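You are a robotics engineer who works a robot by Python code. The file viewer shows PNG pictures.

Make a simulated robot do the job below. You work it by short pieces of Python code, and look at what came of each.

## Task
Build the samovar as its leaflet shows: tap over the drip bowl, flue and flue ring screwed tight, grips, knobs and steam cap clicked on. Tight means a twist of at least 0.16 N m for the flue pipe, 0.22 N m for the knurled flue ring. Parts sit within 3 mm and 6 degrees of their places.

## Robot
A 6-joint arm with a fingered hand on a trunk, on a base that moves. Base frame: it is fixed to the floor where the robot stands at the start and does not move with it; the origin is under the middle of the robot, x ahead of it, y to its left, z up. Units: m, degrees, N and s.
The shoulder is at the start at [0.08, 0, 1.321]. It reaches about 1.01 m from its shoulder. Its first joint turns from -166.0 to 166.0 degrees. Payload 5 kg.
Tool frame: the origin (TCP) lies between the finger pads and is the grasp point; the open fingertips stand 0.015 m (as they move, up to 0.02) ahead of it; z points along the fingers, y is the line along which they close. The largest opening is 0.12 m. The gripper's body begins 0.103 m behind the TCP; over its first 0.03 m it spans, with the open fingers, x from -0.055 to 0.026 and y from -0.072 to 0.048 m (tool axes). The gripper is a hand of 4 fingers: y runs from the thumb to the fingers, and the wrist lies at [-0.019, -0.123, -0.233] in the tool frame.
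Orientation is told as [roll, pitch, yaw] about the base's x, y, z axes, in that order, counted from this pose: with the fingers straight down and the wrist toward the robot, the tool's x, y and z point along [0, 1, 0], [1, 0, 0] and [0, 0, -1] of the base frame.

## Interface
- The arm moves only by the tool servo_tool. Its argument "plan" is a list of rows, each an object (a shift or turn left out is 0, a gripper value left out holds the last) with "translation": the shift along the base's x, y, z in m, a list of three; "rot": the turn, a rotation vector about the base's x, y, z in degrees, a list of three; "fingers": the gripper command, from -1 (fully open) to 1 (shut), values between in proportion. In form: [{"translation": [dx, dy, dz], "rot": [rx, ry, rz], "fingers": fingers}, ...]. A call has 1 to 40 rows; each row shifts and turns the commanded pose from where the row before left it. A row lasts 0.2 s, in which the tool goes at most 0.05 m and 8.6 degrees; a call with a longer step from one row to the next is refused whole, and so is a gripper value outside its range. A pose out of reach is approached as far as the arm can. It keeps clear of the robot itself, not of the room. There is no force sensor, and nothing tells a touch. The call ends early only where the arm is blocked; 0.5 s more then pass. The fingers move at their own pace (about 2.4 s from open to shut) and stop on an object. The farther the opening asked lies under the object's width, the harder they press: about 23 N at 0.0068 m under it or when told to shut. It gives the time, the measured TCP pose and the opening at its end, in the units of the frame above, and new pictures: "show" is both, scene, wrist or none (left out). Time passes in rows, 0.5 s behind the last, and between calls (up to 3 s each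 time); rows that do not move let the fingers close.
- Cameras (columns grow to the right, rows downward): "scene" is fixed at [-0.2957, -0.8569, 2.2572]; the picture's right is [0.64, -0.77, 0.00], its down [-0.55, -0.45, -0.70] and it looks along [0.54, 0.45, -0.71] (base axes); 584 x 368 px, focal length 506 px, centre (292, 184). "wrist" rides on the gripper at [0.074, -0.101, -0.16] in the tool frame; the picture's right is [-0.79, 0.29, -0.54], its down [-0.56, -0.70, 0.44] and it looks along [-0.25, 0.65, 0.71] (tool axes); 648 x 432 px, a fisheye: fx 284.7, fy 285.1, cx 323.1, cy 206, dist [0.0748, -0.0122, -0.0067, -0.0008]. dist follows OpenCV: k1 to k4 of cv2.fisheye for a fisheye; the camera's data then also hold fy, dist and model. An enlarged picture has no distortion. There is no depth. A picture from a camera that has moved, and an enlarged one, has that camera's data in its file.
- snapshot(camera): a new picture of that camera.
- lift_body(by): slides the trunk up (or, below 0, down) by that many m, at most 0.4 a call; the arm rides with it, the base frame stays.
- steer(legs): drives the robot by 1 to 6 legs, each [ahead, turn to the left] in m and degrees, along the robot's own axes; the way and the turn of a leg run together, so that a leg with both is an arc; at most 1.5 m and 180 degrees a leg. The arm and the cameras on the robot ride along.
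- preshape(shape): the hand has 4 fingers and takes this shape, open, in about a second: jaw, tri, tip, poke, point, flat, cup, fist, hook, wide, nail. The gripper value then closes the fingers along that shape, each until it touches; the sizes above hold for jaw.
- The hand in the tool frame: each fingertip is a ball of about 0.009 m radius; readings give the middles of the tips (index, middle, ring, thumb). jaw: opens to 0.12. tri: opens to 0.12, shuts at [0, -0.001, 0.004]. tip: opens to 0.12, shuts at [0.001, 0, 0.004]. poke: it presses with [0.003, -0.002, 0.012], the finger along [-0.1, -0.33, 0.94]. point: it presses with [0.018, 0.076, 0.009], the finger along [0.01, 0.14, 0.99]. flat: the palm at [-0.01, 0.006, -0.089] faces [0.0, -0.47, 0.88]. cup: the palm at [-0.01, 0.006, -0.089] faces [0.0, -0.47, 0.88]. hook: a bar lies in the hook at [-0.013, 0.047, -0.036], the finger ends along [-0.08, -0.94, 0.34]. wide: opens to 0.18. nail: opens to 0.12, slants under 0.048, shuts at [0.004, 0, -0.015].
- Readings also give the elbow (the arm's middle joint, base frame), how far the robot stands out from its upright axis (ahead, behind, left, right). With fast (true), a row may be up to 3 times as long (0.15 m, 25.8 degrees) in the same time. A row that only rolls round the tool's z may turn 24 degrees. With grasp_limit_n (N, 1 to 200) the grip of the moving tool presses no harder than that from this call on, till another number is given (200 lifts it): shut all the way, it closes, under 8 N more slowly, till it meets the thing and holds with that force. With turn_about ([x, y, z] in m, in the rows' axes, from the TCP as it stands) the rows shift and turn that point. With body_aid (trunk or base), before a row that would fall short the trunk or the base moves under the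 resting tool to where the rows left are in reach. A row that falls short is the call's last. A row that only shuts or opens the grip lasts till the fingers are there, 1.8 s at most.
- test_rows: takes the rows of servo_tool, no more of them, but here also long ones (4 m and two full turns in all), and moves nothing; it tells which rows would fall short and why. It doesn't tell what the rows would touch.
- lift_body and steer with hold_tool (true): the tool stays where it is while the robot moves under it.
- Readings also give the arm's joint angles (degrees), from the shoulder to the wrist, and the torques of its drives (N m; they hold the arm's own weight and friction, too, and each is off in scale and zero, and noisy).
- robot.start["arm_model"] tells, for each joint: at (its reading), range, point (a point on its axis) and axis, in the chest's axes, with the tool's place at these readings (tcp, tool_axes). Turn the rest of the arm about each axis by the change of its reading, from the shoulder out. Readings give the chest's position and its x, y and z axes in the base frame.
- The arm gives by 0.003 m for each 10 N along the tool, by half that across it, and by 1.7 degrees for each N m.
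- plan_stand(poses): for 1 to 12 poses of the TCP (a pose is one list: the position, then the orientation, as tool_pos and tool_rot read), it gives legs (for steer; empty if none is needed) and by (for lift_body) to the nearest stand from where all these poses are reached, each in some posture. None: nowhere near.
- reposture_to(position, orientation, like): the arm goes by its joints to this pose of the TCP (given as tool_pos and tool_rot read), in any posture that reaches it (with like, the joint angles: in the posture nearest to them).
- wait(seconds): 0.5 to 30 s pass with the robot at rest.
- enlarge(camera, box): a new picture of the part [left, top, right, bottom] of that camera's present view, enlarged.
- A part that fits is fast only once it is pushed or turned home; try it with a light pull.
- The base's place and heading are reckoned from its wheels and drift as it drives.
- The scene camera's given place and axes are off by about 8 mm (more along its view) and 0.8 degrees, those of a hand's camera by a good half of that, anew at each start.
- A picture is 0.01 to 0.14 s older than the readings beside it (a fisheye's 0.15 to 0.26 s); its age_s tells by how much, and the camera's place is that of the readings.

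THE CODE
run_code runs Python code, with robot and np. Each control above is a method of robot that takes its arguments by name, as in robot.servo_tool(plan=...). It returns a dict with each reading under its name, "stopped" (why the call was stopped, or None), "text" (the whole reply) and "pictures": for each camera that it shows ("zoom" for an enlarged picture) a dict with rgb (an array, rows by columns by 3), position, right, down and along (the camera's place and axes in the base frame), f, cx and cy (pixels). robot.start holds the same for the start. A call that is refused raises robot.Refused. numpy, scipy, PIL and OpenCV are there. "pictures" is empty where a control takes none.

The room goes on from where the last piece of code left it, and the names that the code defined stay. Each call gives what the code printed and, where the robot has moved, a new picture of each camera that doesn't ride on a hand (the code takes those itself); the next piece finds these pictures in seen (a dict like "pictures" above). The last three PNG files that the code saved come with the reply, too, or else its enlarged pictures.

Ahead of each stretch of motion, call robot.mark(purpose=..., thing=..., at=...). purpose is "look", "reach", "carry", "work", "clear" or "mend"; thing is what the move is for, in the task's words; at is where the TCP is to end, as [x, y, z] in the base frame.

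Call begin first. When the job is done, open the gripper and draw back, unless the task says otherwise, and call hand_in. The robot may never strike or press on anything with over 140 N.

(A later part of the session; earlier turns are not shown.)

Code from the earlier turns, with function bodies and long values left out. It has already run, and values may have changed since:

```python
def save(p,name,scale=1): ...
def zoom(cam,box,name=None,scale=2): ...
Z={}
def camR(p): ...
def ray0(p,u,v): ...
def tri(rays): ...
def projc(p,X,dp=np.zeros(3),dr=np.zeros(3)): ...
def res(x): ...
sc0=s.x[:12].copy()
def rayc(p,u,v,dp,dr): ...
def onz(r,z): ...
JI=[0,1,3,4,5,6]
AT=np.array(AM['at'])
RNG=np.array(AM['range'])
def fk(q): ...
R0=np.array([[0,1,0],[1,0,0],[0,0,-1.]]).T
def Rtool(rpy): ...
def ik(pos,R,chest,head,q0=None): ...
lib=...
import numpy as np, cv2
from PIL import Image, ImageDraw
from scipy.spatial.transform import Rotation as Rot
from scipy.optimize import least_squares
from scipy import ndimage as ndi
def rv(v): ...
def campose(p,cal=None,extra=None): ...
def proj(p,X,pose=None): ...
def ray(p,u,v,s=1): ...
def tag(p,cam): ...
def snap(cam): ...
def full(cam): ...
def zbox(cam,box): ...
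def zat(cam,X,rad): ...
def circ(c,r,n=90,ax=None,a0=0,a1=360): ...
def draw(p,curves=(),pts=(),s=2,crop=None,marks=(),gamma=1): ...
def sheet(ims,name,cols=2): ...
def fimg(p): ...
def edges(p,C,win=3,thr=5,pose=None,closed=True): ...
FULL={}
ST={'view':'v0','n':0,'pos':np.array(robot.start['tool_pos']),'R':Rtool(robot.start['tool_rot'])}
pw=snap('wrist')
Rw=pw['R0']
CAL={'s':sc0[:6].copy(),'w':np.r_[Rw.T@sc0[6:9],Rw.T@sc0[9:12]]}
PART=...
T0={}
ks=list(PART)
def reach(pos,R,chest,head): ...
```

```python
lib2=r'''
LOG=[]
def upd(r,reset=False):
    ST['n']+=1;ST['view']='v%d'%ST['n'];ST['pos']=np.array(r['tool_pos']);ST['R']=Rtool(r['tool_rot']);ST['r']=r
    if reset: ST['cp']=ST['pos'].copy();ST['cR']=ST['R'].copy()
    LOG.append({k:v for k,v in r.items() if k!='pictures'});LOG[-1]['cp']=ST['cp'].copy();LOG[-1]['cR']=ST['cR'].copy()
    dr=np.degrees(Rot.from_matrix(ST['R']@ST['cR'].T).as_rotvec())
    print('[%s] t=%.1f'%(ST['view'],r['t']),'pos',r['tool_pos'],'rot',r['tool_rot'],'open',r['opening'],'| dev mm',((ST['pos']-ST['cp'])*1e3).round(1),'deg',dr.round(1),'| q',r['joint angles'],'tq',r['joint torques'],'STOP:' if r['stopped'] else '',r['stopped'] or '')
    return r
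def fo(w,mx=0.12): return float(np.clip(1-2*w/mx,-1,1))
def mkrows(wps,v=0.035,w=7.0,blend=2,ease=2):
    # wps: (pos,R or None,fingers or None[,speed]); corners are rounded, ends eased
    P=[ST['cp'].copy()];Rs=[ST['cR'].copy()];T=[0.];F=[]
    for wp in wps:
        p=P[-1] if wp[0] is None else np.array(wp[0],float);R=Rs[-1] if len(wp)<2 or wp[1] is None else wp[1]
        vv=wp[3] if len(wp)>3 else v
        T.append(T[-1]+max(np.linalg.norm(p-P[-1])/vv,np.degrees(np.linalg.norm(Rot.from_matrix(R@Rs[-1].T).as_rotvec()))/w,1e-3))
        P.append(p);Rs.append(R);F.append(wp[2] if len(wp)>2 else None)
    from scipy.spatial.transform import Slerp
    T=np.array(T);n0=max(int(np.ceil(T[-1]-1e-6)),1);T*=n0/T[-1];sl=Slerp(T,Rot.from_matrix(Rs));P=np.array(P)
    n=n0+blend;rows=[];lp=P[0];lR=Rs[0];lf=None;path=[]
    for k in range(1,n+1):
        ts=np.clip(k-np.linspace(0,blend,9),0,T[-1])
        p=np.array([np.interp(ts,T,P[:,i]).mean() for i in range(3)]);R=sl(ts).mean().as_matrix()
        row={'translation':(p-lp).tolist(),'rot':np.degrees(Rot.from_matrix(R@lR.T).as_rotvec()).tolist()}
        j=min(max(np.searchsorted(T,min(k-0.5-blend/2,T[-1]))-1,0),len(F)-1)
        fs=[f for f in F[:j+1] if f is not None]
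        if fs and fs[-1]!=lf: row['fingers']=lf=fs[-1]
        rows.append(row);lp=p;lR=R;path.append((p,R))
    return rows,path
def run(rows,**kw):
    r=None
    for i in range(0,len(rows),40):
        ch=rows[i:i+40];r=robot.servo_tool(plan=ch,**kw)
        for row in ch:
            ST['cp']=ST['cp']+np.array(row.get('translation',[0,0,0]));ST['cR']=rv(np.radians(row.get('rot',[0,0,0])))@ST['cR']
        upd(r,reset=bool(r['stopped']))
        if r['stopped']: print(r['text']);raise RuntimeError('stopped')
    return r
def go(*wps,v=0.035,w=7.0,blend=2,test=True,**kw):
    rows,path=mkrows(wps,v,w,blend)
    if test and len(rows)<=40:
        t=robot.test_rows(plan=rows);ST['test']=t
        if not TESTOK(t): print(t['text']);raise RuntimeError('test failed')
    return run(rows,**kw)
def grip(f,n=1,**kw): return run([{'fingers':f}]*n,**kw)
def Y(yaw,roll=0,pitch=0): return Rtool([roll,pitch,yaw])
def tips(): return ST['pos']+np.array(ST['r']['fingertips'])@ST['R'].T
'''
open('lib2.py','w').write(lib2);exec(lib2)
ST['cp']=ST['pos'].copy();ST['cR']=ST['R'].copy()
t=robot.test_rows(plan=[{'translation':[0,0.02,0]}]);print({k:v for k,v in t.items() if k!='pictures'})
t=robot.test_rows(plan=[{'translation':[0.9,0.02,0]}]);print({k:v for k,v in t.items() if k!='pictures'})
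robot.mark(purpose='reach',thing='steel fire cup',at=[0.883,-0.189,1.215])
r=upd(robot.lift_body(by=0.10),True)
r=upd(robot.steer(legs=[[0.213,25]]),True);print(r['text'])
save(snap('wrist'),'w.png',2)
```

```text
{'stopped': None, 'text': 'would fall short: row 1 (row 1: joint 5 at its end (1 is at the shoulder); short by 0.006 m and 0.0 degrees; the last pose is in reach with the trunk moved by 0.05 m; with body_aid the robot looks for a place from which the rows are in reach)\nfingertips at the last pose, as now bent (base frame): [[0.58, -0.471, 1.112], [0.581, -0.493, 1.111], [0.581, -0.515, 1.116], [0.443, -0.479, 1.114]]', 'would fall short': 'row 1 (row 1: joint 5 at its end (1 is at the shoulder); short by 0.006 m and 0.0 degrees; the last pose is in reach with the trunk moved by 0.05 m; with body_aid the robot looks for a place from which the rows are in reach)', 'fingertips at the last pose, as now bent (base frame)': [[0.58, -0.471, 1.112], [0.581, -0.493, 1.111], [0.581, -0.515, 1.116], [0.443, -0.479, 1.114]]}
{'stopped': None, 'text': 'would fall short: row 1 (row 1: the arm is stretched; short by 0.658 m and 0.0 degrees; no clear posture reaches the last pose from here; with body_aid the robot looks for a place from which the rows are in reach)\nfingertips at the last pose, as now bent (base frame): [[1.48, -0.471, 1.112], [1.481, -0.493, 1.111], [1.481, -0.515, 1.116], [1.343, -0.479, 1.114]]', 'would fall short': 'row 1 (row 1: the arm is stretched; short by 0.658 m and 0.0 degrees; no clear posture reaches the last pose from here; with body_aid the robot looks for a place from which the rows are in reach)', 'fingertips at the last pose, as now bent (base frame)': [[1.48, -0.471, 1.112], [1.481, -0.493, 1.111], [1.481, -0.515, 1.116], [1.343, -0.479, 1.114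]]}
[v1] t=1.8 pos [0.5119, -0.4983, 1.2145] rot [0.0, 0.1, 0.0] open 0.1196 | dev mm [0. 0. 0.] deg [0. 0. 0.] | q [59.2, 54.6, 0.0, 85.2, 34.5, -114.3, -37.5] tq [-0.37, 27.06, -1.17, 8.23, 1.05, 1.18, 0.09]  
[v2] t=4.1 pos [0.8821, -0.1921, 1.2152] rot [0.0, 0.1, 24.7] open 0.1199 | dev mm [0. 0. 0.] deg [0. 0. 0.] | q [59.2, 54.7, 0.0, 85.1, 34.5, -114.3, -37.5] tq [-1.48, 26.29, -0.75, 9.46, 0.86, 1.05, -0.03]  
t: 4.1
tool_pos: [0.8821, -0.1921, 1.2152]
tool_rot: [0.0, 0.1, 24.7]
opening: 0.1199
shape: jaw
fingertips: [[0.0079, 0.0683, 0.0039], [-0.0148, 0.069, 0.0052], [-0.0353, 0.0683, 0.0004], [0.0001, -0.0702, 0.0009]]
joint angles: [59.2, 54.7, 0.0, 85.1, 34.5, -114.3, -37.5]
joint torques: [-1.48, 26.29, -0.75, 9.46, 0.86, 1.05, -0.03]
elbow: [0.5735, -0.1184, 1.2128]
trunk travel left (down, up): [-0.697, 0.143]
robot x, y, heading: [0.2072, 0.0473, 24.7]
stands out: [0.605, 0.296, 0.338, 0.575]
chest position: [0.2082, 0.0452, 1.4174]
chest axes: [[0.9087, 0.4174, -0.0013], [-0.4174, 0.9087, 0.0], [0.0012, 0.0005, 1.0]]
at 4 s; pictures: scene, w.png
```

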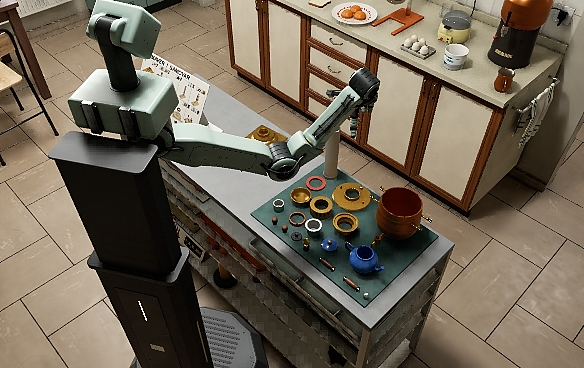

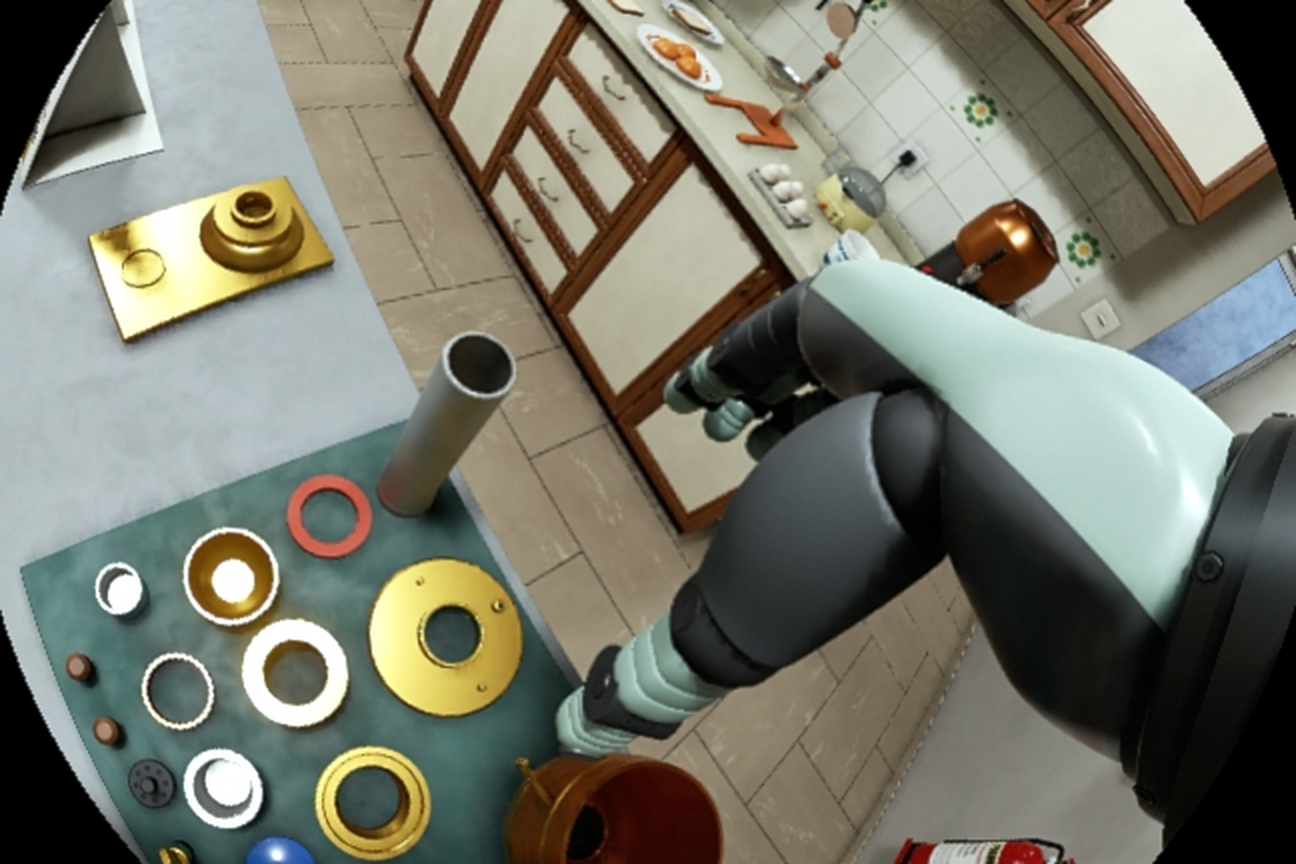

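```python
def TESTOK(t): return not str(t.get('would fall short','')).startswith('row')
print(robot.test_rows(plan=[{'translation':[0,0.02,-0.02]}])['text'])
T2={}
pw=full('wrist')
PART['crown']=(0.762,-0.27,0.855,0.06);PART['teapot']=(0.66,-0.415,0.87,0.1)
PART['fluetop']=(0.96,-0.065,1.05,0.04)
for k,v in PART.items():
    for cam in ('scene','wrist'):
        m=proj(full(cam),np.array(v[:3]))
        if not(10<m[0]<640 and 10<m[1]<425): continue
        try: T2[k,cam]=zat(cam,v[:3],v[3]*1.1)
        except Exception as e: print(k,cam,e)
ks=list(PART)
def shj(ims,name,cols):
    sheet(ims,name,cols)
sheet([draw(T2[k,'wrist'],pts=[PART[k][:3]],s=0.45) for k in ks if (k,'wrist') in T2],'a1.png',5)
sheet([draw(T2[k,'scene'],pts=[PART[k][:3]],s=0.7,crop=[108,0,476,368]) for k in ks if (k,'scene') in T2],'a2.png',6)
print([k for k in T2 if k[1]=='wrist'])
```

```text
every row is in reach
fingertips at the last pose, as now bent (base frame): [[0.939, -0.139, 1.191], [0.949, -0.159, 1.19], [0.958, -0.179, 1.195], [0.817, -0.204, 1.193]]
[('base', 'wrist'), ('drip', 'wrist'), ('cup', 'wrist'), ('bowl', 'wrist'), ('gasket', 'wrist'), ('neck', 'wrist'), ('ring', 'wrist'), ('grate', 'wrist'), ('strainer', 'wrist'), ('lid', 'wrist'), ('knob1', 'wrist'), ('knob2', 'wrist'), ('crown', 'wrist'), ('flue', 'wrist'), ('fluetop', 'wrist')]
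at 4 s; pictures: scene, a1.png, a2.png
```

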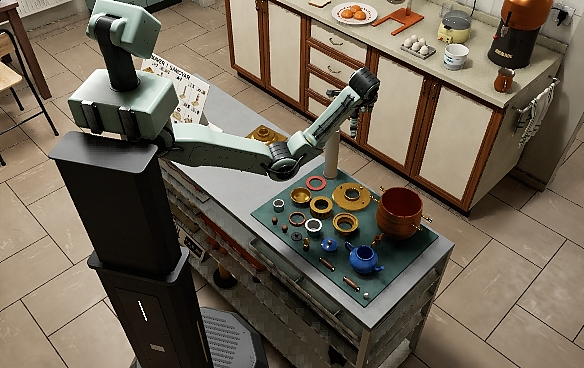

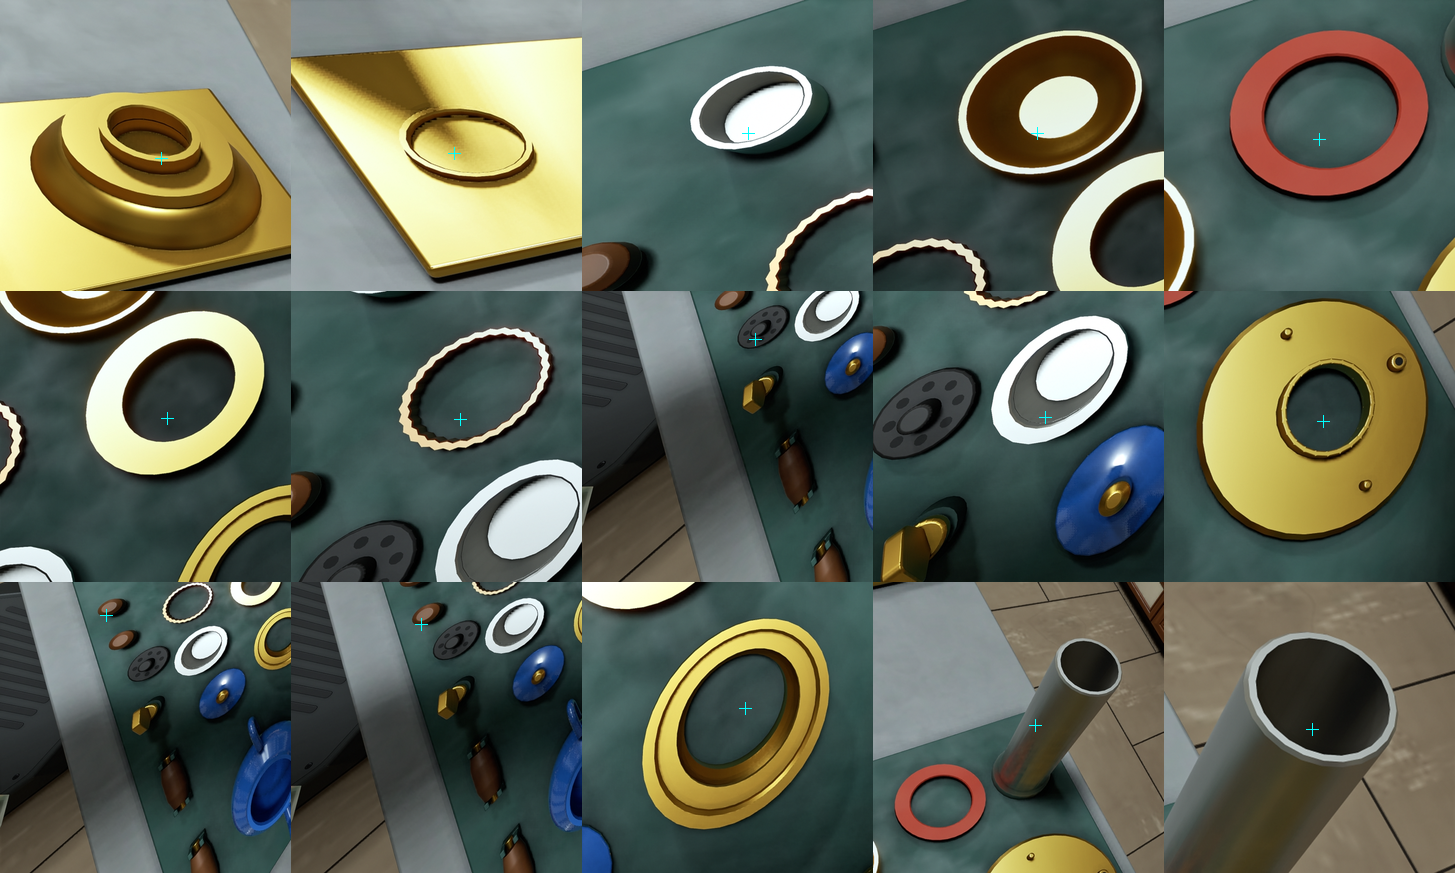

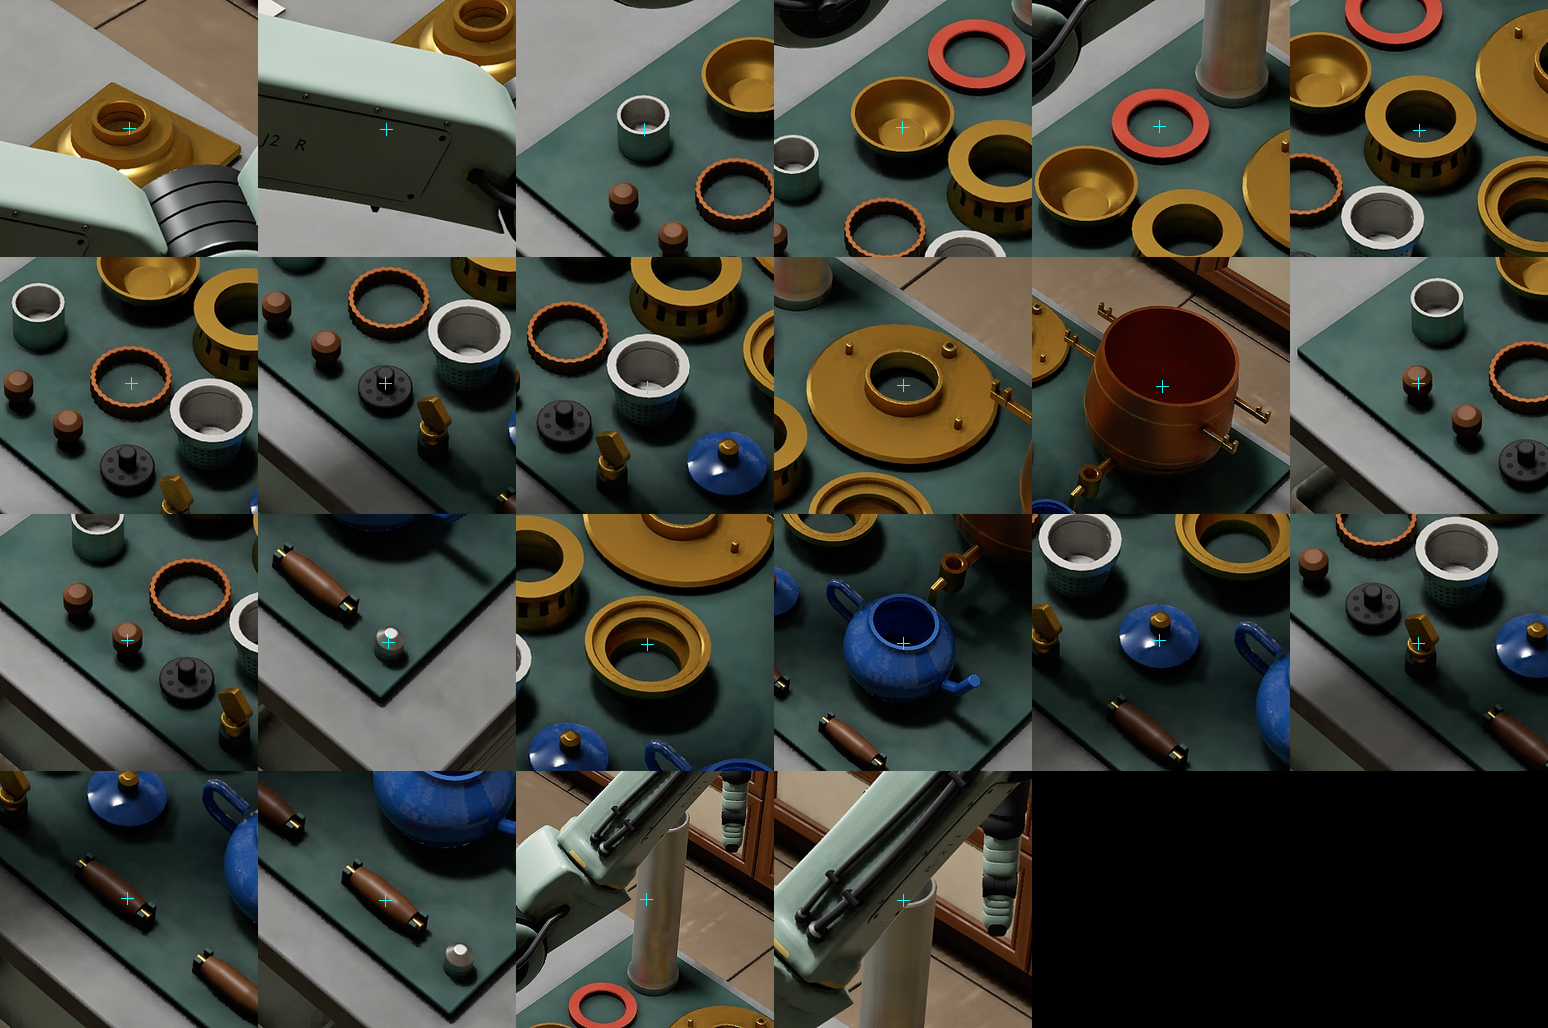

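```python
lib3=r'''
def grad(p):
    if 'G' not in p:
        F=ndi.gaussian_filter(np.sqrt(p['rgb'].astype(np.float32))*16,(1.0,1.0,0));p['G']=(np.gradient(F,axis=1),np.gradient(F,axis=0))
    return p['G']
def coarse(p,curves,rng=30,scales=(1,),step=1):
    gx,gy=grad(p);H,W=gx.shape[:2];uv=[proj(p,C) for C in curves];m=np.concatenate(uv).mean(0)
    n=np.concatenate([np.gradient(u,axis=0)[:,::-1]*[1,-1] for u in uv]);n/=np.linalg.norm(n,axis=1)[:,None];uv=np.concatenate(uv)
    d=np.arange(-rng,rng+1,step);best=(-1,)
    for s in scales:
        q=(uv-m)*s+m;S=np.zeros((len(d),len(d)))
        for (u,v),(a,b) in zip(q,n):
            iu=np.clip(int(u)+d,0,W-1);iv=np.clip(int(v)+d,0,H-1);ix=np.ix_(iv,iu)
            S+=np.sqrt(np.linalg.norm(gx[ix]*a+gy[ix]*b,axis=-1))
        j,i=np.unravel_index(S.argmax(),S.shape)
        if S[j,i]>best[0]: best=(S[j,i],np.array([d[i],d[j]],float),s,m)
    return best
def shifted(p,sh,s,m):
    q=dict(p);fimg(p);q['fl']=p['fl'];q['f']=p['f']*s;q['cx']=(p['cx']-m[0])*s+m[0]+sh[0];q['cy']=(p['cy']-m[1])*s+m[1]+sh[1];return q
def ringobs(p,c,rs,rng=30,scales=(1,),win=2.5,n=120):
    cs=[circ(c,r,n) for r in rs]
    q=p
    if rng:
        b=coarse(p,[C[::2] for C in cs],rng,scales);q=shifted(p,b[1],b[2],b[3])
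    out=[]
    for j,C in enumerate(cs):
        ok,uv,nn=edges(q,C,win);out.append((j,circ([0,0,0],1,n)[ok],uv[ok],nn[ok]))
    return out
'''
open('lib3.py','w').write(lib3);exec(lib3)
RG={'cup':[0.6757,-0.0271,0.8665,0.0202,0.017],'bowl':[0.7582,-0.0676,0.8686,0.0395,0.0367],'gasket':[0.8664,-0.0589,0.8433,0.0388,0.0265],'neck':[0.7618,-0.1603,0.8764,0.0415,0.0263],'strainer':[0.657,-0.2028,0.889,0.0298,0.0225],'crown':[0.762,-0.27,0.868,0.045,0.040],'drip':[0.8132,0.2759,0.8397,0.0265,0.0235],'base':[0.955,0.288,0.875,0.026,0.0208],'body':[0.867,-0.42,0.98,0.0745,0.0705],'teapot':[0.657,-0.41,0.90,0.031,0.0265],'fluetop':[0.96,-0.06,1.06,0.0235,0.021]}
OBS=[];ims=[]
for k,g in RG.items():
    for T,cam in ((T0,'scene'),(T2,'scene'),(T0,'wrist'),(T2,'wrist')):
        if (k,cam) not in T: continue
        if cam=='scene' and ((T is T0)!=(k in('base','drip'))): continue
        p=T[k,cam];o=ringobs(p,g[:3],g[3:],rng=70 if cam=='wrist' else 25,scales=np.arange(0.9,1.101,0.02))
        OBS.append((k,p,o))
        im=draw(p,marks=np.concatenate([x[2] for x in o]),s=1 if cam=='scene' else 0.57,crop=[108,0,476,368] if cam=='scene' else None);ImageDraw.Draw(im).text((3,3),'%d %s'%(len(OBS)-1,k));ims.append(im)
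sheet(ims[:15],'a1.png',5);sheet(ims[15:],'a2.png',5)
```

```text
at 4 s; pictures: a1.png, a2.png
```

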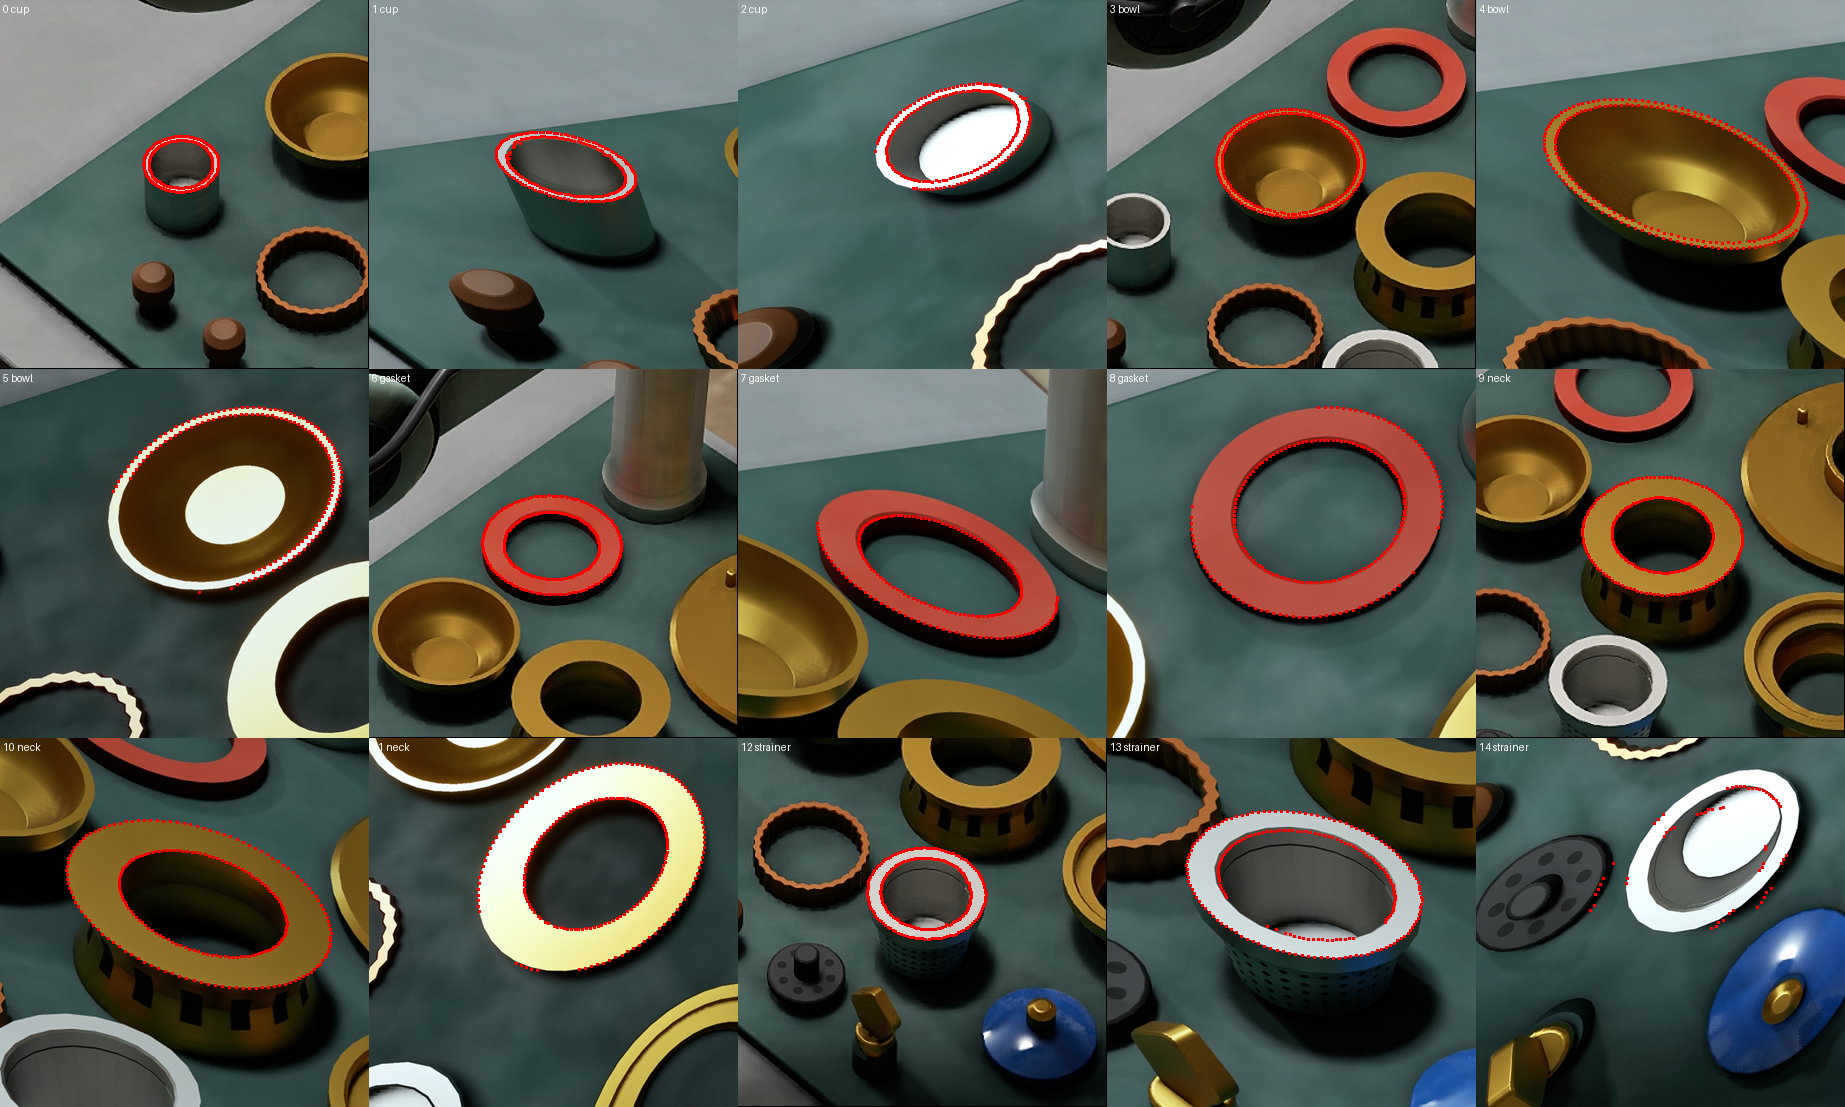

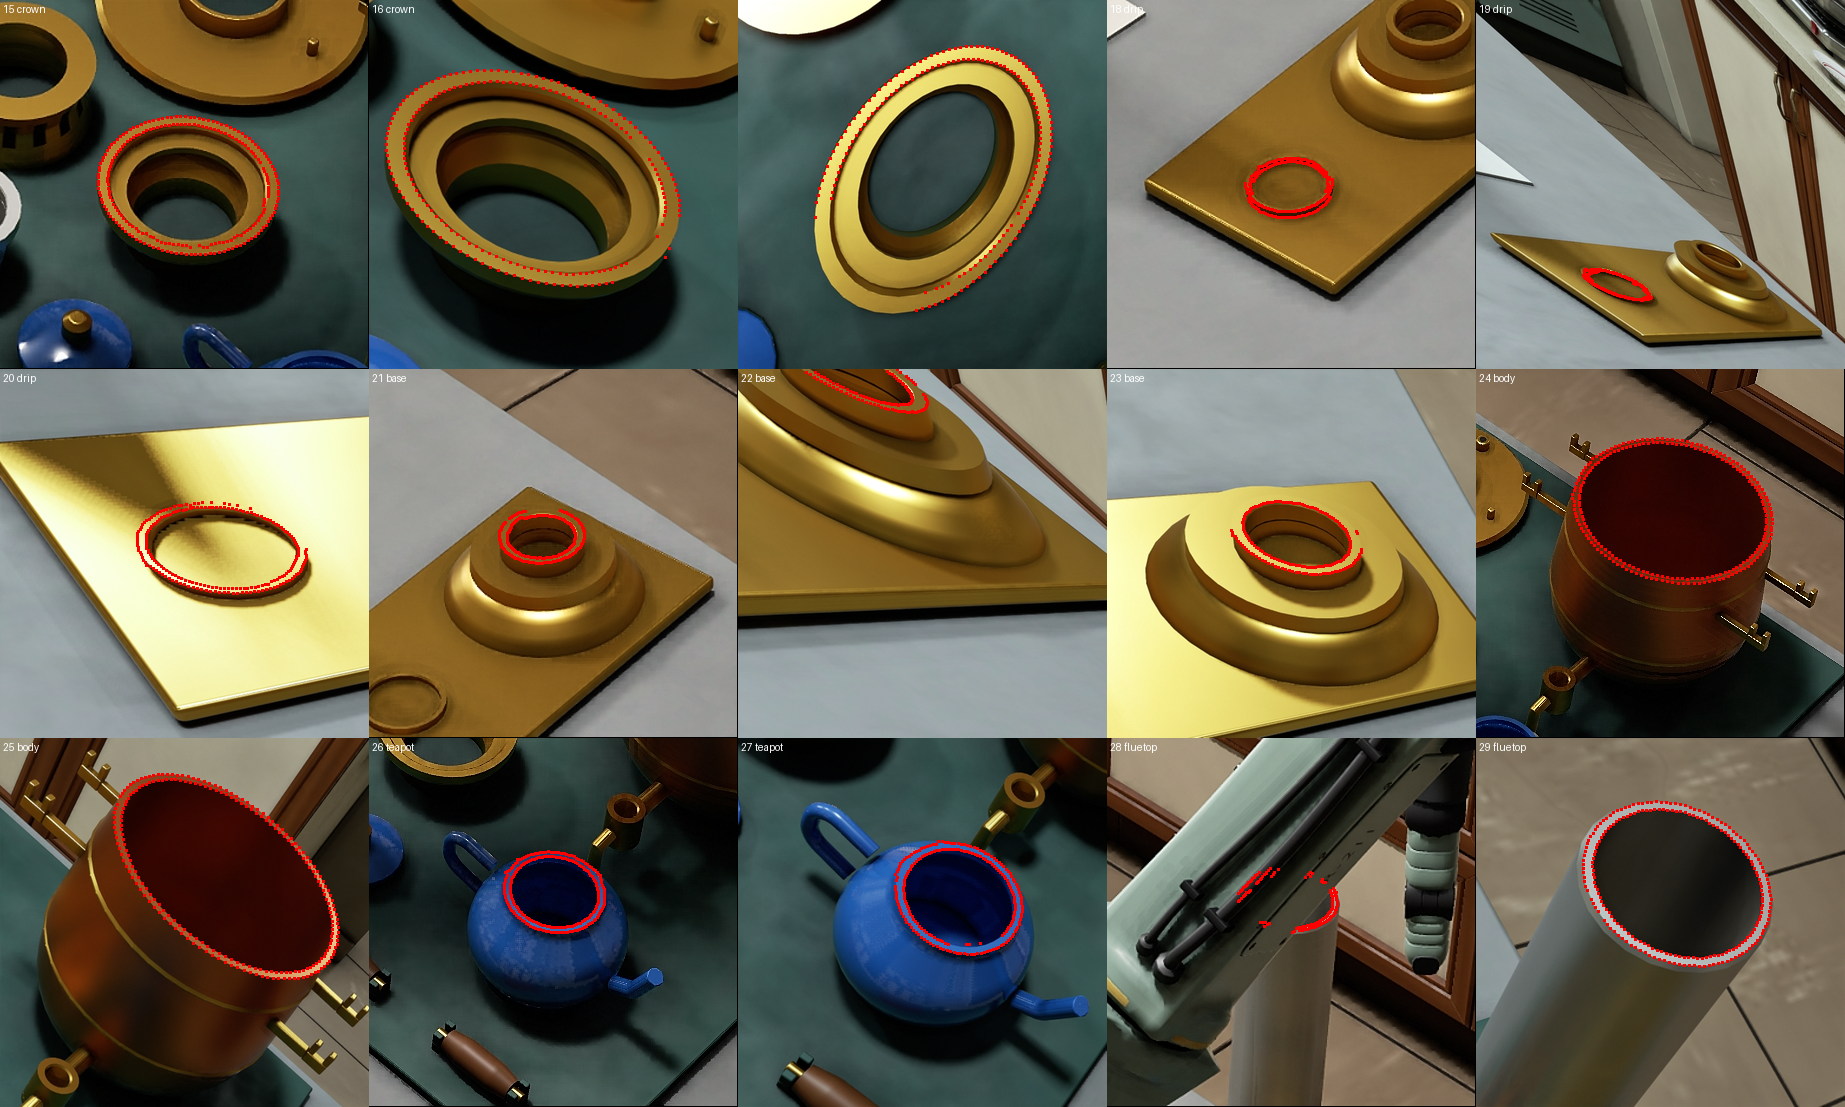

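```python
lib4=r'''
def bundle(OBS,RG,fixcal=False,extra=None,verbose=True,sv=(0.0004,0.001)):
    keys=[k for k in RG if any(o[0]==k for o in OBS)];views=sorted({p['view'] for _,p,_ in OBS if p['cam']=='wrist'})
    x0=[CAL['s'],CAL['w']]+[CAL.get(v,np.zeros(6)) for v in views]+[np.array(RG[k],float) for k in keys];ix=np.cumsum([0]+[len(a) for a in x0]);x0=np.concatenate(x0)
    def unpack(x):
        a=[x[ix[i]:ix[i+1]] for i in range(len(ix)-1)];cal={'s':a[0],'w':a[1]};cal.update(zip(views,a[2:2+len(views)]));return cal,dict(zip(keys,a[2+len(views):]))
    def parts(x):
        cal,g=unpack(x);r=[]
        for k,p,o in OBS:
            ps=campose(p,cal);rr=[((proj(p,g[k][:3]+g[k][3+j]*U,ps)-uv)*n).sum(1) for j,U,uv,n in o];r.append(np.concatenate(rr))
        return cal,g,r
    def f(x):
        cal,g,r=parts(x);out=[]
        for rr,(k,p,o) in zip(r,OBS):
            sg=0.5 if p['cam']=='scene' else 0.8
            z=rr/sg;z=np.sign(z)*np.sqrt(2*np.log1p(z*z/2));out.append(z*np.sqrt(12/240))
        out+=[cal['s'][:3]/0.006,cal['s'][3:]/0.01,cal['w'][:3]/0.003,cal['w'][3:]/0.005]
        for v in views: out.append(cal[v]/(np.array([.004,.004,.0007,.001,.001,.006]) if v=='v0' else np.repeat(sv,3)))
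        for k in keys: out.append((g[k]-np.array(RG[k]))/0.05)
        if extra: out.append(extra(cal,g))
        return np.concatenate(out)
    s=least_squares(f,x0,x_scale=1e-3,max_nfev=40);cal,g,r=parts(s.x)
    CAL.update({k:v.copy() for k,v in cal.items()});RG.update({k:v.copy() for k,v in g.items()})
    sd=np.sqrt(np.diag(np.linalg.inv(s.jac.T@s.jac)));cs,gs=unpack(sd)
    if verbose:
        for k in cal: print(k,(cal[k][:3]*1e3).round(1),np.degrees(cal[k][3:]).round(2),'+-',(cs[k][:3]*1e3).round(1),np.degrees(cs[k][3:]).round(2))
        for k in g: print(k,g[k],'+-',(gs[k][:3]*1e3).round(1))
        print([(k,p['view'],len(rr),round(float(np.median(np.abs(rr))),2)) for rr,(k,p,o) in zip(r,OBS)])
def reobs(OBS,RG,win=2.5): return [(k,p,ringobs(p,RG[k][:3],RG[k][3:],rng=0,win=win)) for k,p,o in OBS]
'''
open('lib4.py','w').write(lib4);exec(lib4)
p=T0['flue','scene'];OBS[28]=('fluetop',p,ringobs(p,RG['fluetop'][:3],RG['fluetop'][3:],rng=25,scales=(0.95,1,1.05)))
bundle([o for i,o in enumerate(OBS) if i not in (7,8,14)],RG,verbose=False)
OBS=reobs(OBS,RG,4);bundle(OBS,RG,verbose=False)
OBS=reobs(OBS,RG,2);bundle(OBS,RG)
```

```text
s [3.9 4.3 7.5] [-0.14 -0.1  -0.9 ] +- [4.4 4.3 4.1] [0.07 0.07 0.19]
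w [-2.1  1.5  0.1] [ 0.04 -0.32 -0.13] +- [2.7 2.6 2.8] [0.12 0.11 0.15]
v0 [ 5.3  2.4 -0.8] [ 0.02 -0.01  0.07] +- [1.8 1.7 0.5] [0.05 0.05 0.06]
v2 [-0.1 -0.   0.2] [-0.02  0.    0.01] +- [0.4 0.4 0.4] [0.05 0.05 0.06]
cup [ 0.6807 -0.0193  0.8592  0.0199  0.0172] +- [2.8 2.8 3.6]
bowl [ 0.7696 -0.0563  0.8552  0.04    0.0369] +- [2.9 2.8 3.7]
gasket [ 0.8694 -0.0541  0.8406  0.0388  0.0264] +- [3.1 3.  3.8]
neck [ 0.7713 -0.1515  0.8652  0.042   0.0267] +- [2.8 2.8 3.6]
strainer [ 0.6696 -0.1914  0.8713  0.0299  0.0233] +- [2.7 2.7 3.6]
crown [ 0.7567 -0.2707  0.8654  0.046   0.041 ] +- [2.8 2.8 3.6]
drip [0.8183 0.2871 0.8319 0.026  0.0235] +- [3.4 3.4 3.8]
base [0.95   0.2878 0.874  0.0259 0.0214] +- [3.6 3.6 3.7]
body [ 0.8713 -0.4161  0.9761  0.0719  0.0678] +- [3.  3.  3.4]
teapot [ 0.6607 -0.4102  0.8998  0.03    0.0264] +- [2.8 2.8 3.5]
fluetop [ 0.9558 -0.0631  1.0693  0.0247  0.0223] +- [3.2 3.  3.3]
[('cup', 'scene', 240, 0.15), ('cup', 'v0', 240, 0.16), ('cup', 'v2', 240, 0.22), ('bowl', 'scene', 240, 0.08), ('bowl', 'v0', 238, 0.12), ('bowl', 'v2', 240, 0.13), ('gasket', 'scene', 240, 0.46), ('gasket', 'v0', 54, 0.89), ('gasket', 'v2', 27, 0.91), ('neck', 'scene', 240, 0.08), ('neck', 'v0', 240, 0.14), ('neck', 'v2', 240, 0.1), ('strainer', 'scene', 240, 0.16), ('strainer', 'v0', 240, 0.31), ('strainer', 'v2', 239, 0.24), ('crown', 'scene', 237, 0.09), ('crown', 'v0', 234, 0.17), ('crown', 'v2', 238, 0.15), ('drip', 'scene', 193, 0.81), ('drip', 'v0', 199, 0.64), ('drip', 'v2', 213, 0.24), ('base', 'scene', 222, 0.2), ('base', 'v0', 115, 0.18), ('base', 'v2', 177, 0.14), ('body', 'scene', 240, 0.07), ('body', 'v0', 239, 0.14), ('teapot', 'scene', 240, 0.06), ('teapot', 'v0', 239, 0.08), ('fluetop', 'scene', 239, 0.09), ('fluetop', 'v2', 240, 0.33)]
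at 4 s; pictures: none, as the robot has not moved
```

```python
lib5=r'''
def profile(ps,xy,zr,rr,dz=0.0003,dr=0.0002,top=14):
    zs=np.arange(*zr,dz);rs=np.arange(*rr,dr);U=circ([0,0,0],1,72);S=np.zeros((len(zs),len(rs)))
    for p in ps:
        gx,gy=grad(p);H,W=gx.shape[:2];pose=campose(p)
        for i,z in enumerate(zs):
            uv=proj(p,np.array([xy[0],xy[1],z])+rs[:,None,None]*U[None],pose);t=np.roll(uv,-1,1)-np.roll(uv,1,1);t/=np.linalg.norm(t,axis=-1)[...,None]
            u=np.clip(uv[...,0].astype(int),0,W-1);v=np.clip(uv[...,1].astype(int),0,H-1)
            gn=np.linalg.norm(gx[v,u]*t[...,1:]-gy[v,u]*t[...,:1],axis=-1);gt=np.linalg.norm(gx[v,u]*t[...,:1]+gy[v,u]*t[...,1:],axis=-1)
            S[i]+=np.tanh(np.clip(gn-4*gt,0,None)/4).mean(1)/len(ps)
    S=ndi.gaussian_filter(S,0.7);m=(S==ndi.maximum_filter(S,(9,7)));I=np.argwhere(m);I=I[np.argsort(-S[m])][:top]
    return [(round(zs[i],4),round(rs[j],4),round(S[i,j],2)) for i,j in I]
def showprof(ps,xy,L,s=1.3,n=60):
    ims=[]
    for p in ps:
        sc=s*(1 if p['cam']=='wrist' else 1.76*1.3);im=draw(p,[circ([xy[0],xy[1],z],r,n) for z,r,*_ in L],s=sc,gamma=0.7)
        if p['cam']=='scene':
            u,v=proj(p,np.array([xy[0],xy[1],np.mean([l[0] for l in L])]))*sc;h=324*s;im=im.crop([int(u-h),int(v-h),int(u+h),int(v+h)])
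        ims.append(im)
    return ims
'''
open('lib5.py','w').write(lib5);exec(lib5)
def pics(k): return [T[k,c] for T,c in ((T0,'scene'),(T0,'wrist'),(T2,'wrist')) if (k,c) in T] if k in('base','drip') else [T[k,c] for T,c in ((T2,'scene'),(T0,'wrist'),(T2,'wrist')) if (k,c) in T]
def pl(L): return [tuple(float(x) for x in l) for l in L]
PR={}
for k,zr,rr in (('base',(0.81,0.88),(0.012,0.07)),('cup',(0.81,0.865),(0.012,0.025)),('bowl',(0.81,0.86),(0.01,0.045)),('drip',(0.815,0.84),(0.018,0.03)),('neck',(0.81,0.87),(0.02,0.05)),('crown',(0.81,0.87),(0.02,0.05))):
    PR[k]=profile(pics(k),RG[k][:2],zr,rr);print(k,pl(PR[k]))
sheet(showprof(pics('base')[::2],RG['base'][:2],PR['base'][:6]),'a1.png',2)
```

```text
base [(0.8742, 0.0216, 0.75), (0.873, 0.0204, 0.71), (0.8619, 0.0438, 0.6), (0.8301, 0.062, 0.54), (0.8739, 0.0258, 0.52), (0.8517, 0.0446, 0.48), (0.8706, 0.0228, 0.45), (0.8619, 0.0258, 0.44), (0.8607, 0.0214, 0.38), (0.8661, 0.0272, 0.36), (0.8649, 0.0284, 0.36), (0.8556, 0.0196, 0.35), (0.8547, 0.0178, 0.34), (0.8685, 0.0156, 0.34)]
cup [(0.8592, 0.02, 0.98), (0.8592, 0.0174, 0.97), (0.8217, 0.02, 0.46), (0.8226, 0.0214, 0.45), (0.8295, 0.02, 0.44), (0.8262, 0.0196, 0.4), (0.8187, 0.0176, 0.4), (0.8262, 0.0174, 0.32), (0.8331, 0.0238, 0.22), (0.8361, 0.0152, 0.21), (0.8337, 0.013, 0.2), (0.8649, 0.013, 0.2), (0.8517, 0.012, 0.18), (0.831, 0.0148, 0.18)]
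bowl [(0.8553, 0.04, 0.98), (0.855, 0.037, 0.95), (0.831, 0.0178, 0.69), (0.8478, 0.0392, 0.35), (0.8256, 0.0434, 0.33), (0.8427, 0.0356, 0.32), (0.8211, 0.0368, 0.31), (0.8169, 0.035, 0.29), (0.8376, 0.031, 0.27), (0.8406, 0.0276, 0.25), (0.8424, 0.0274, 0.25), (0.8427, 0.0266, 0.25), (0.8148, 0.0316, 0.24), (0.8127, 0.031, 0.24)]
drip [(0.8318, 0.0236, 0.76), (0.8273, 0.025, 0.63), (0.8261, 0.0286, 0.5), (0.8243, 0.0224, 0.5), (0.8288, 0.0184, 0.41), (0.821, 0.018, 0.26), (0.8156, 0.022, 0.13)]
neck [(0.8652, 0.0268, 1.0), (0.8652, 0.042, 0.98), (0.8496, 0.0272, 0.49), (0.8535, 0.027, 0.37), (0.8226, 0.0476, 0.34), (0.855, 0.0428, 0.34), (0.831, 0.0458, 0.32), (0.8439, 0.0276, 0.32), (0.8508, 0.0432, 0.31), (0.8283, 0.0292, 0.3), (0.8289, 0.044, 0.3), (0.8448, 0.044, 0.29), (0.8469, 0.0438, 0.29), (0.8163, 0.0484, 0.29)]
crown [(0.8583, 0.031, 0.99), (0.8655, 0.046, 0.99), (0.8652, 0.041, 0.82), (0.864, 0.0394, 0.78), (0.8577, 0.0398, 0.72), (0.8613, 0.0388, 0.7), (0.8397, 0.0266, 0.7), (0.8679, 0.0386, 0.6), (0.8547, 0.0308, 0.6), (0.8592, 0.0464, 0.57), (0.8274, 0.0266, 0.47), (0.8604, 0.0422, 0.47), (0.8541, 0.0438, 0.47), (0.8526, 0.0424, 0.47)]
at 4 s; pictures: a1.png
```

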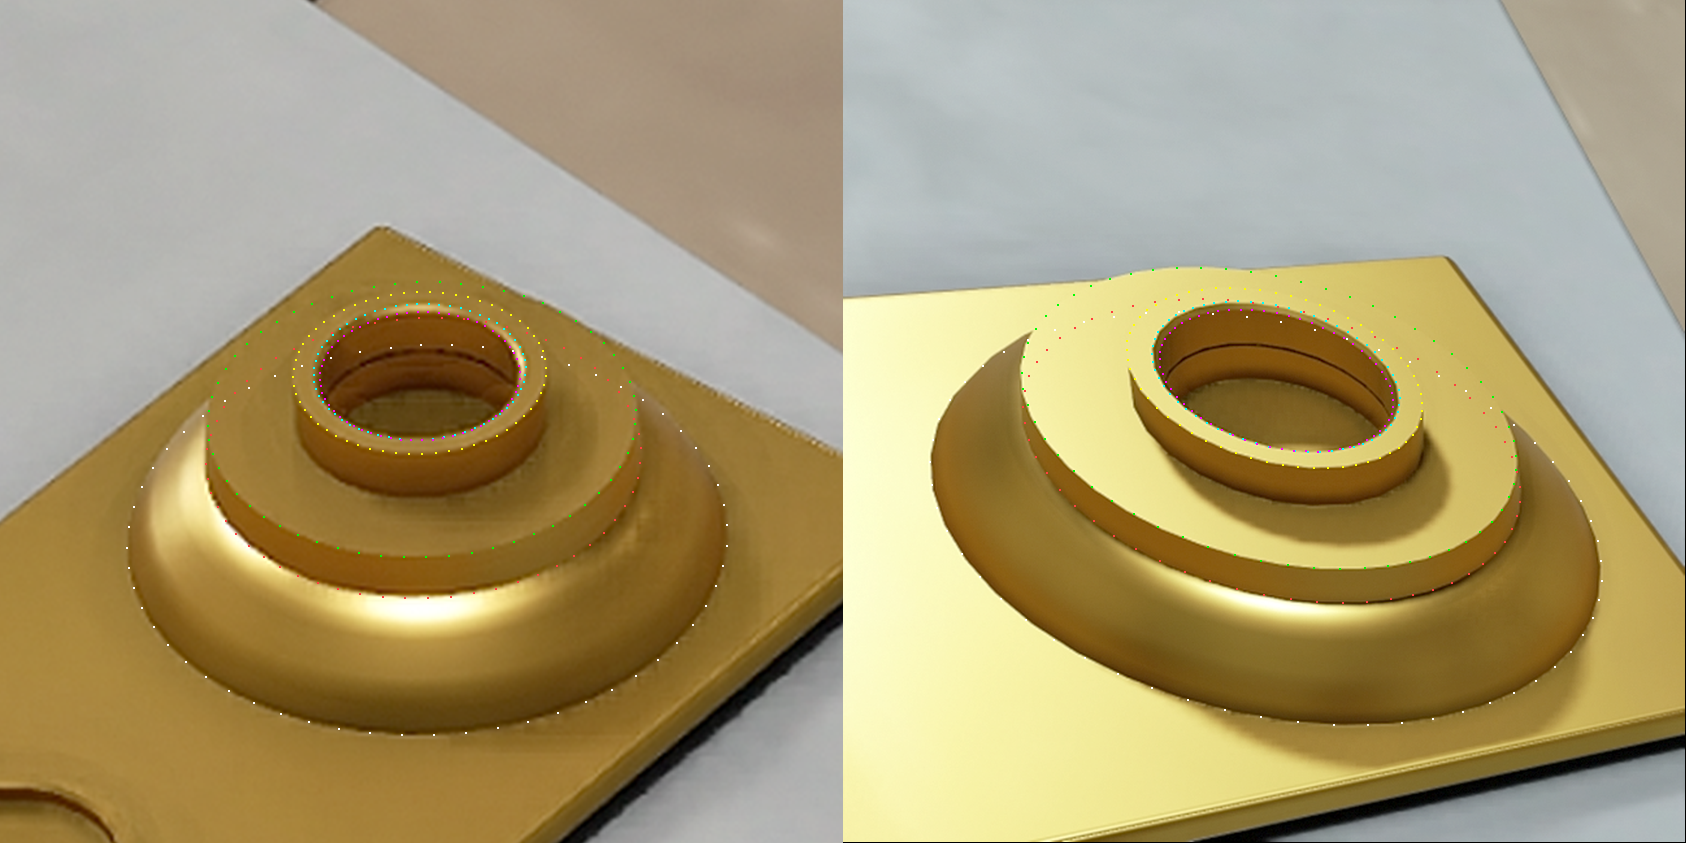

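```python
robot.mark(purpose='reach',thing='steel fire cup',at=[0.681,-0.019,0.853])
r=upd(robot.preshape(shape='tri'));print(r['fingertips'])
def tcp_for(X,R,off): return np.array(X,float)-R@np.array(off,float)
Rg=Y(-25)
pg=tcp_for([0.6807,-0.0193,0.93],Rg,[-0.003,0,0])
go(([0.78,-0.10,1.10],Y(0),fo(0.066)),(pg+[0,0,0.04],Rg),(pg,Rg),v=0.04)
print(ST['r']['fingertips'])
p=snap('wrist');draw(p,pts=list(tips()),s=2).save('w.png')
```

```text
[v3] t=5.0 pos [0.8812, -0.1958, 1.2144] rot [0.0, 0.0, 24.7] open 0.1187 | dev mm [-0.9 -3.7 -0.8] deg [ 0.  -0.1 -0. ] | q [59.2, 54.7, 0.0, 85.1, 34.5, -114.3, -37.5] tq [-0.26, 26.33, -0.46, 8.57, 0.92, 1.22, 0.07]  
[[0.0106, 0.0685, 0.0032], [-0.0117, 0.069, 0.0054], [-0.0334, -0.0082, -0.0622], [0.0001, -0.0702, 0.0009]]
[v4] t=8.0 pos [0.6815, -0.0173, 0.9287] rot [-0.1, 0.0, -24.8] open 0.0654 | dev mm [-0.5 -0.7 -1.3] deg [-0.1  0.   0.2] | q [37.2, -7.9, 0.0, 130.9, -7.4, -86.7, 10.2] tq [-0.23, 6.54, -1.75, 10.68, 0.07, 1.64, -0.07]  
[[0.0116, 0.0405, 0.0048], [-0.0104, 0.0418, 0.0051], [-0.0332, -0.0083, -0.0665], [-0.0004, -0.0434, 0.0042]]
at 8 s; pictures: scene, w.png
```

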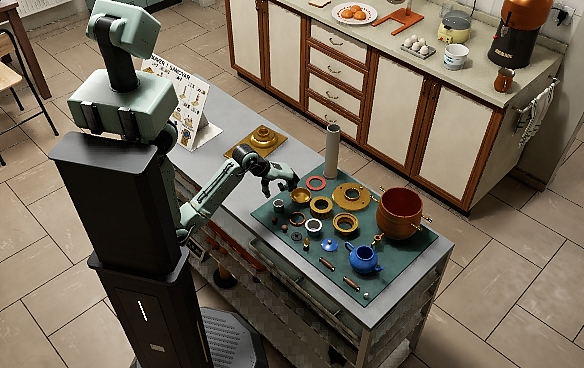

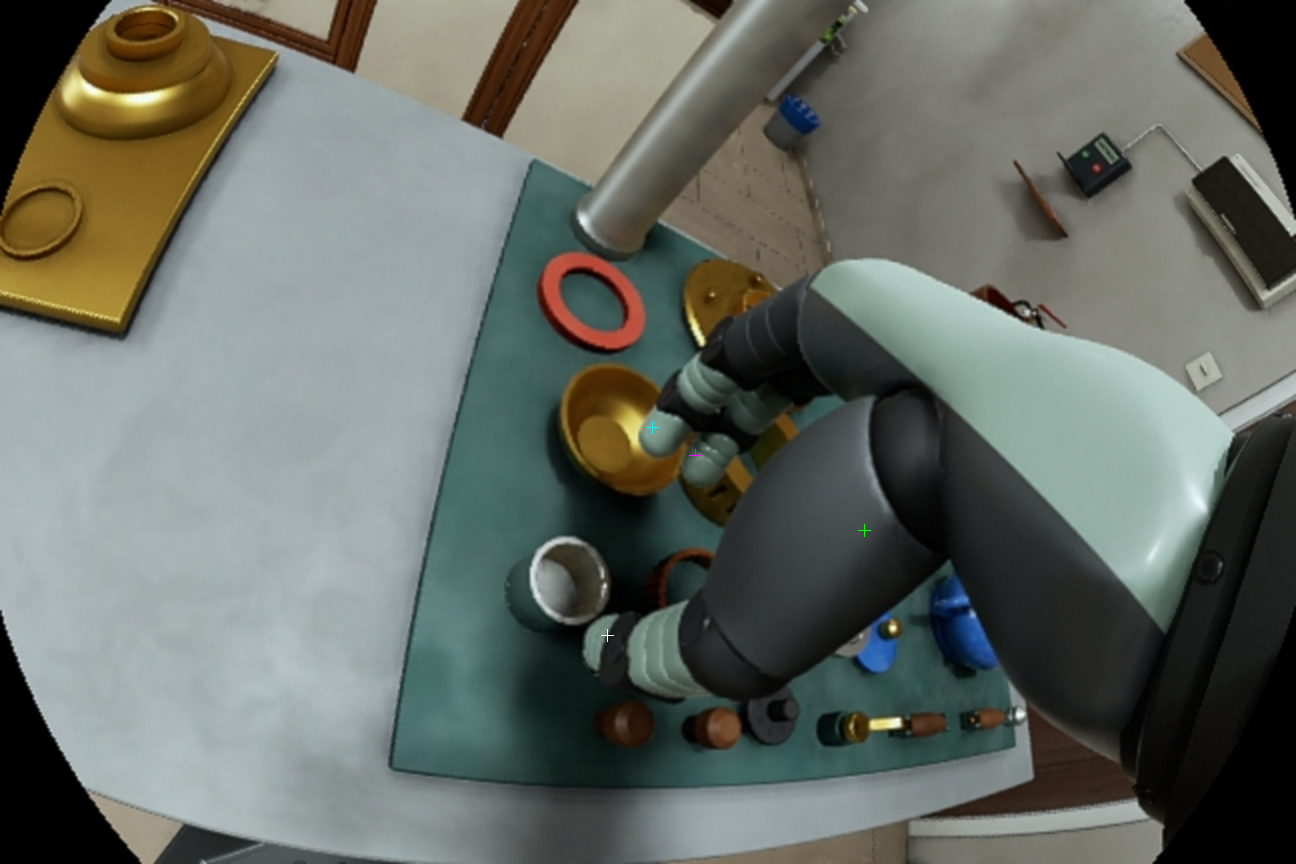

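```python
def toolpose(p):
    # tool pose implied by a wrist picture's own camera data
    return p['position']-p['R0']@MC[1], p['R0']@MC[0]
p0=T0['cup','wrist'];
MC=(p0['R0'].T@p0['Rt'],p0['R0'].T@(p0['position']-p0['tcp']))
for p in (T2['cup','wrist'],T2['lid','wrist'],T2['fluetop','wrist'],full('wrist')): print(p['view'],toolpose(p)[0],p['tcp'])
RG['gasket']=np.array([0.873,-0.050,0.833,0.039,0.0265])
T4={k:zat('wrist',RG[k][:3],RG[k][3]*1.6) for k in ('cup','gasket','base','drip','bowl')}
ims=[]
OBS=[o for o in OBS if o[0]!='gasket']
for k,p in list(T4.items())+[('gasket',q) for q in pics('gasket')]:
    o=ringobs(p,RG[k][:3],RG[k][3:],rng=40 if p['cam']=='wrist' else 8,scales=np.arange(0.97,1.031,0.01));OBS.append((k,p,o))
    ims.append(draw(p,marks=np.concatenate([x[2] for x in o]),s=1 if p['cam']=='scene' else 0.57,crop=[108,0,476,368] if p['cam']=='scene' else None))
sheet(ims,'a1.png',4)
tp=tips();F4={'w1':zat('wrist',tp[:2].mean(0),0.03),'w2':zat('wrist',tp[3],0.025),'s':zat('scene',ST['pos'],0.05)}
sheet([draw(F4['w1'],pts=tp,s=1),draw(F4['w2'],pts=tp,s=1),draw(F4['s'],pts=tp,s=2.4,crop=[150,50,434,320])],'a2.png',3)
```

```text
v2 [ 0.8816 -0.1932  1.2128] [ 0.8821 -0.1921  1.2152]
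v2 [ 0.8816 -0.1932  1.2128] [ 0.8821 -0.1921  1.2152]
v2 [ 0.8816 -0.1932  1.2128] [ 0.8821 -0.1921  1.2152]
v4 [ 0.681  -0.0185  0.9285] [ 0.6815 -0.0173  0.9287]
at 8 s; pictures: a1.png
```

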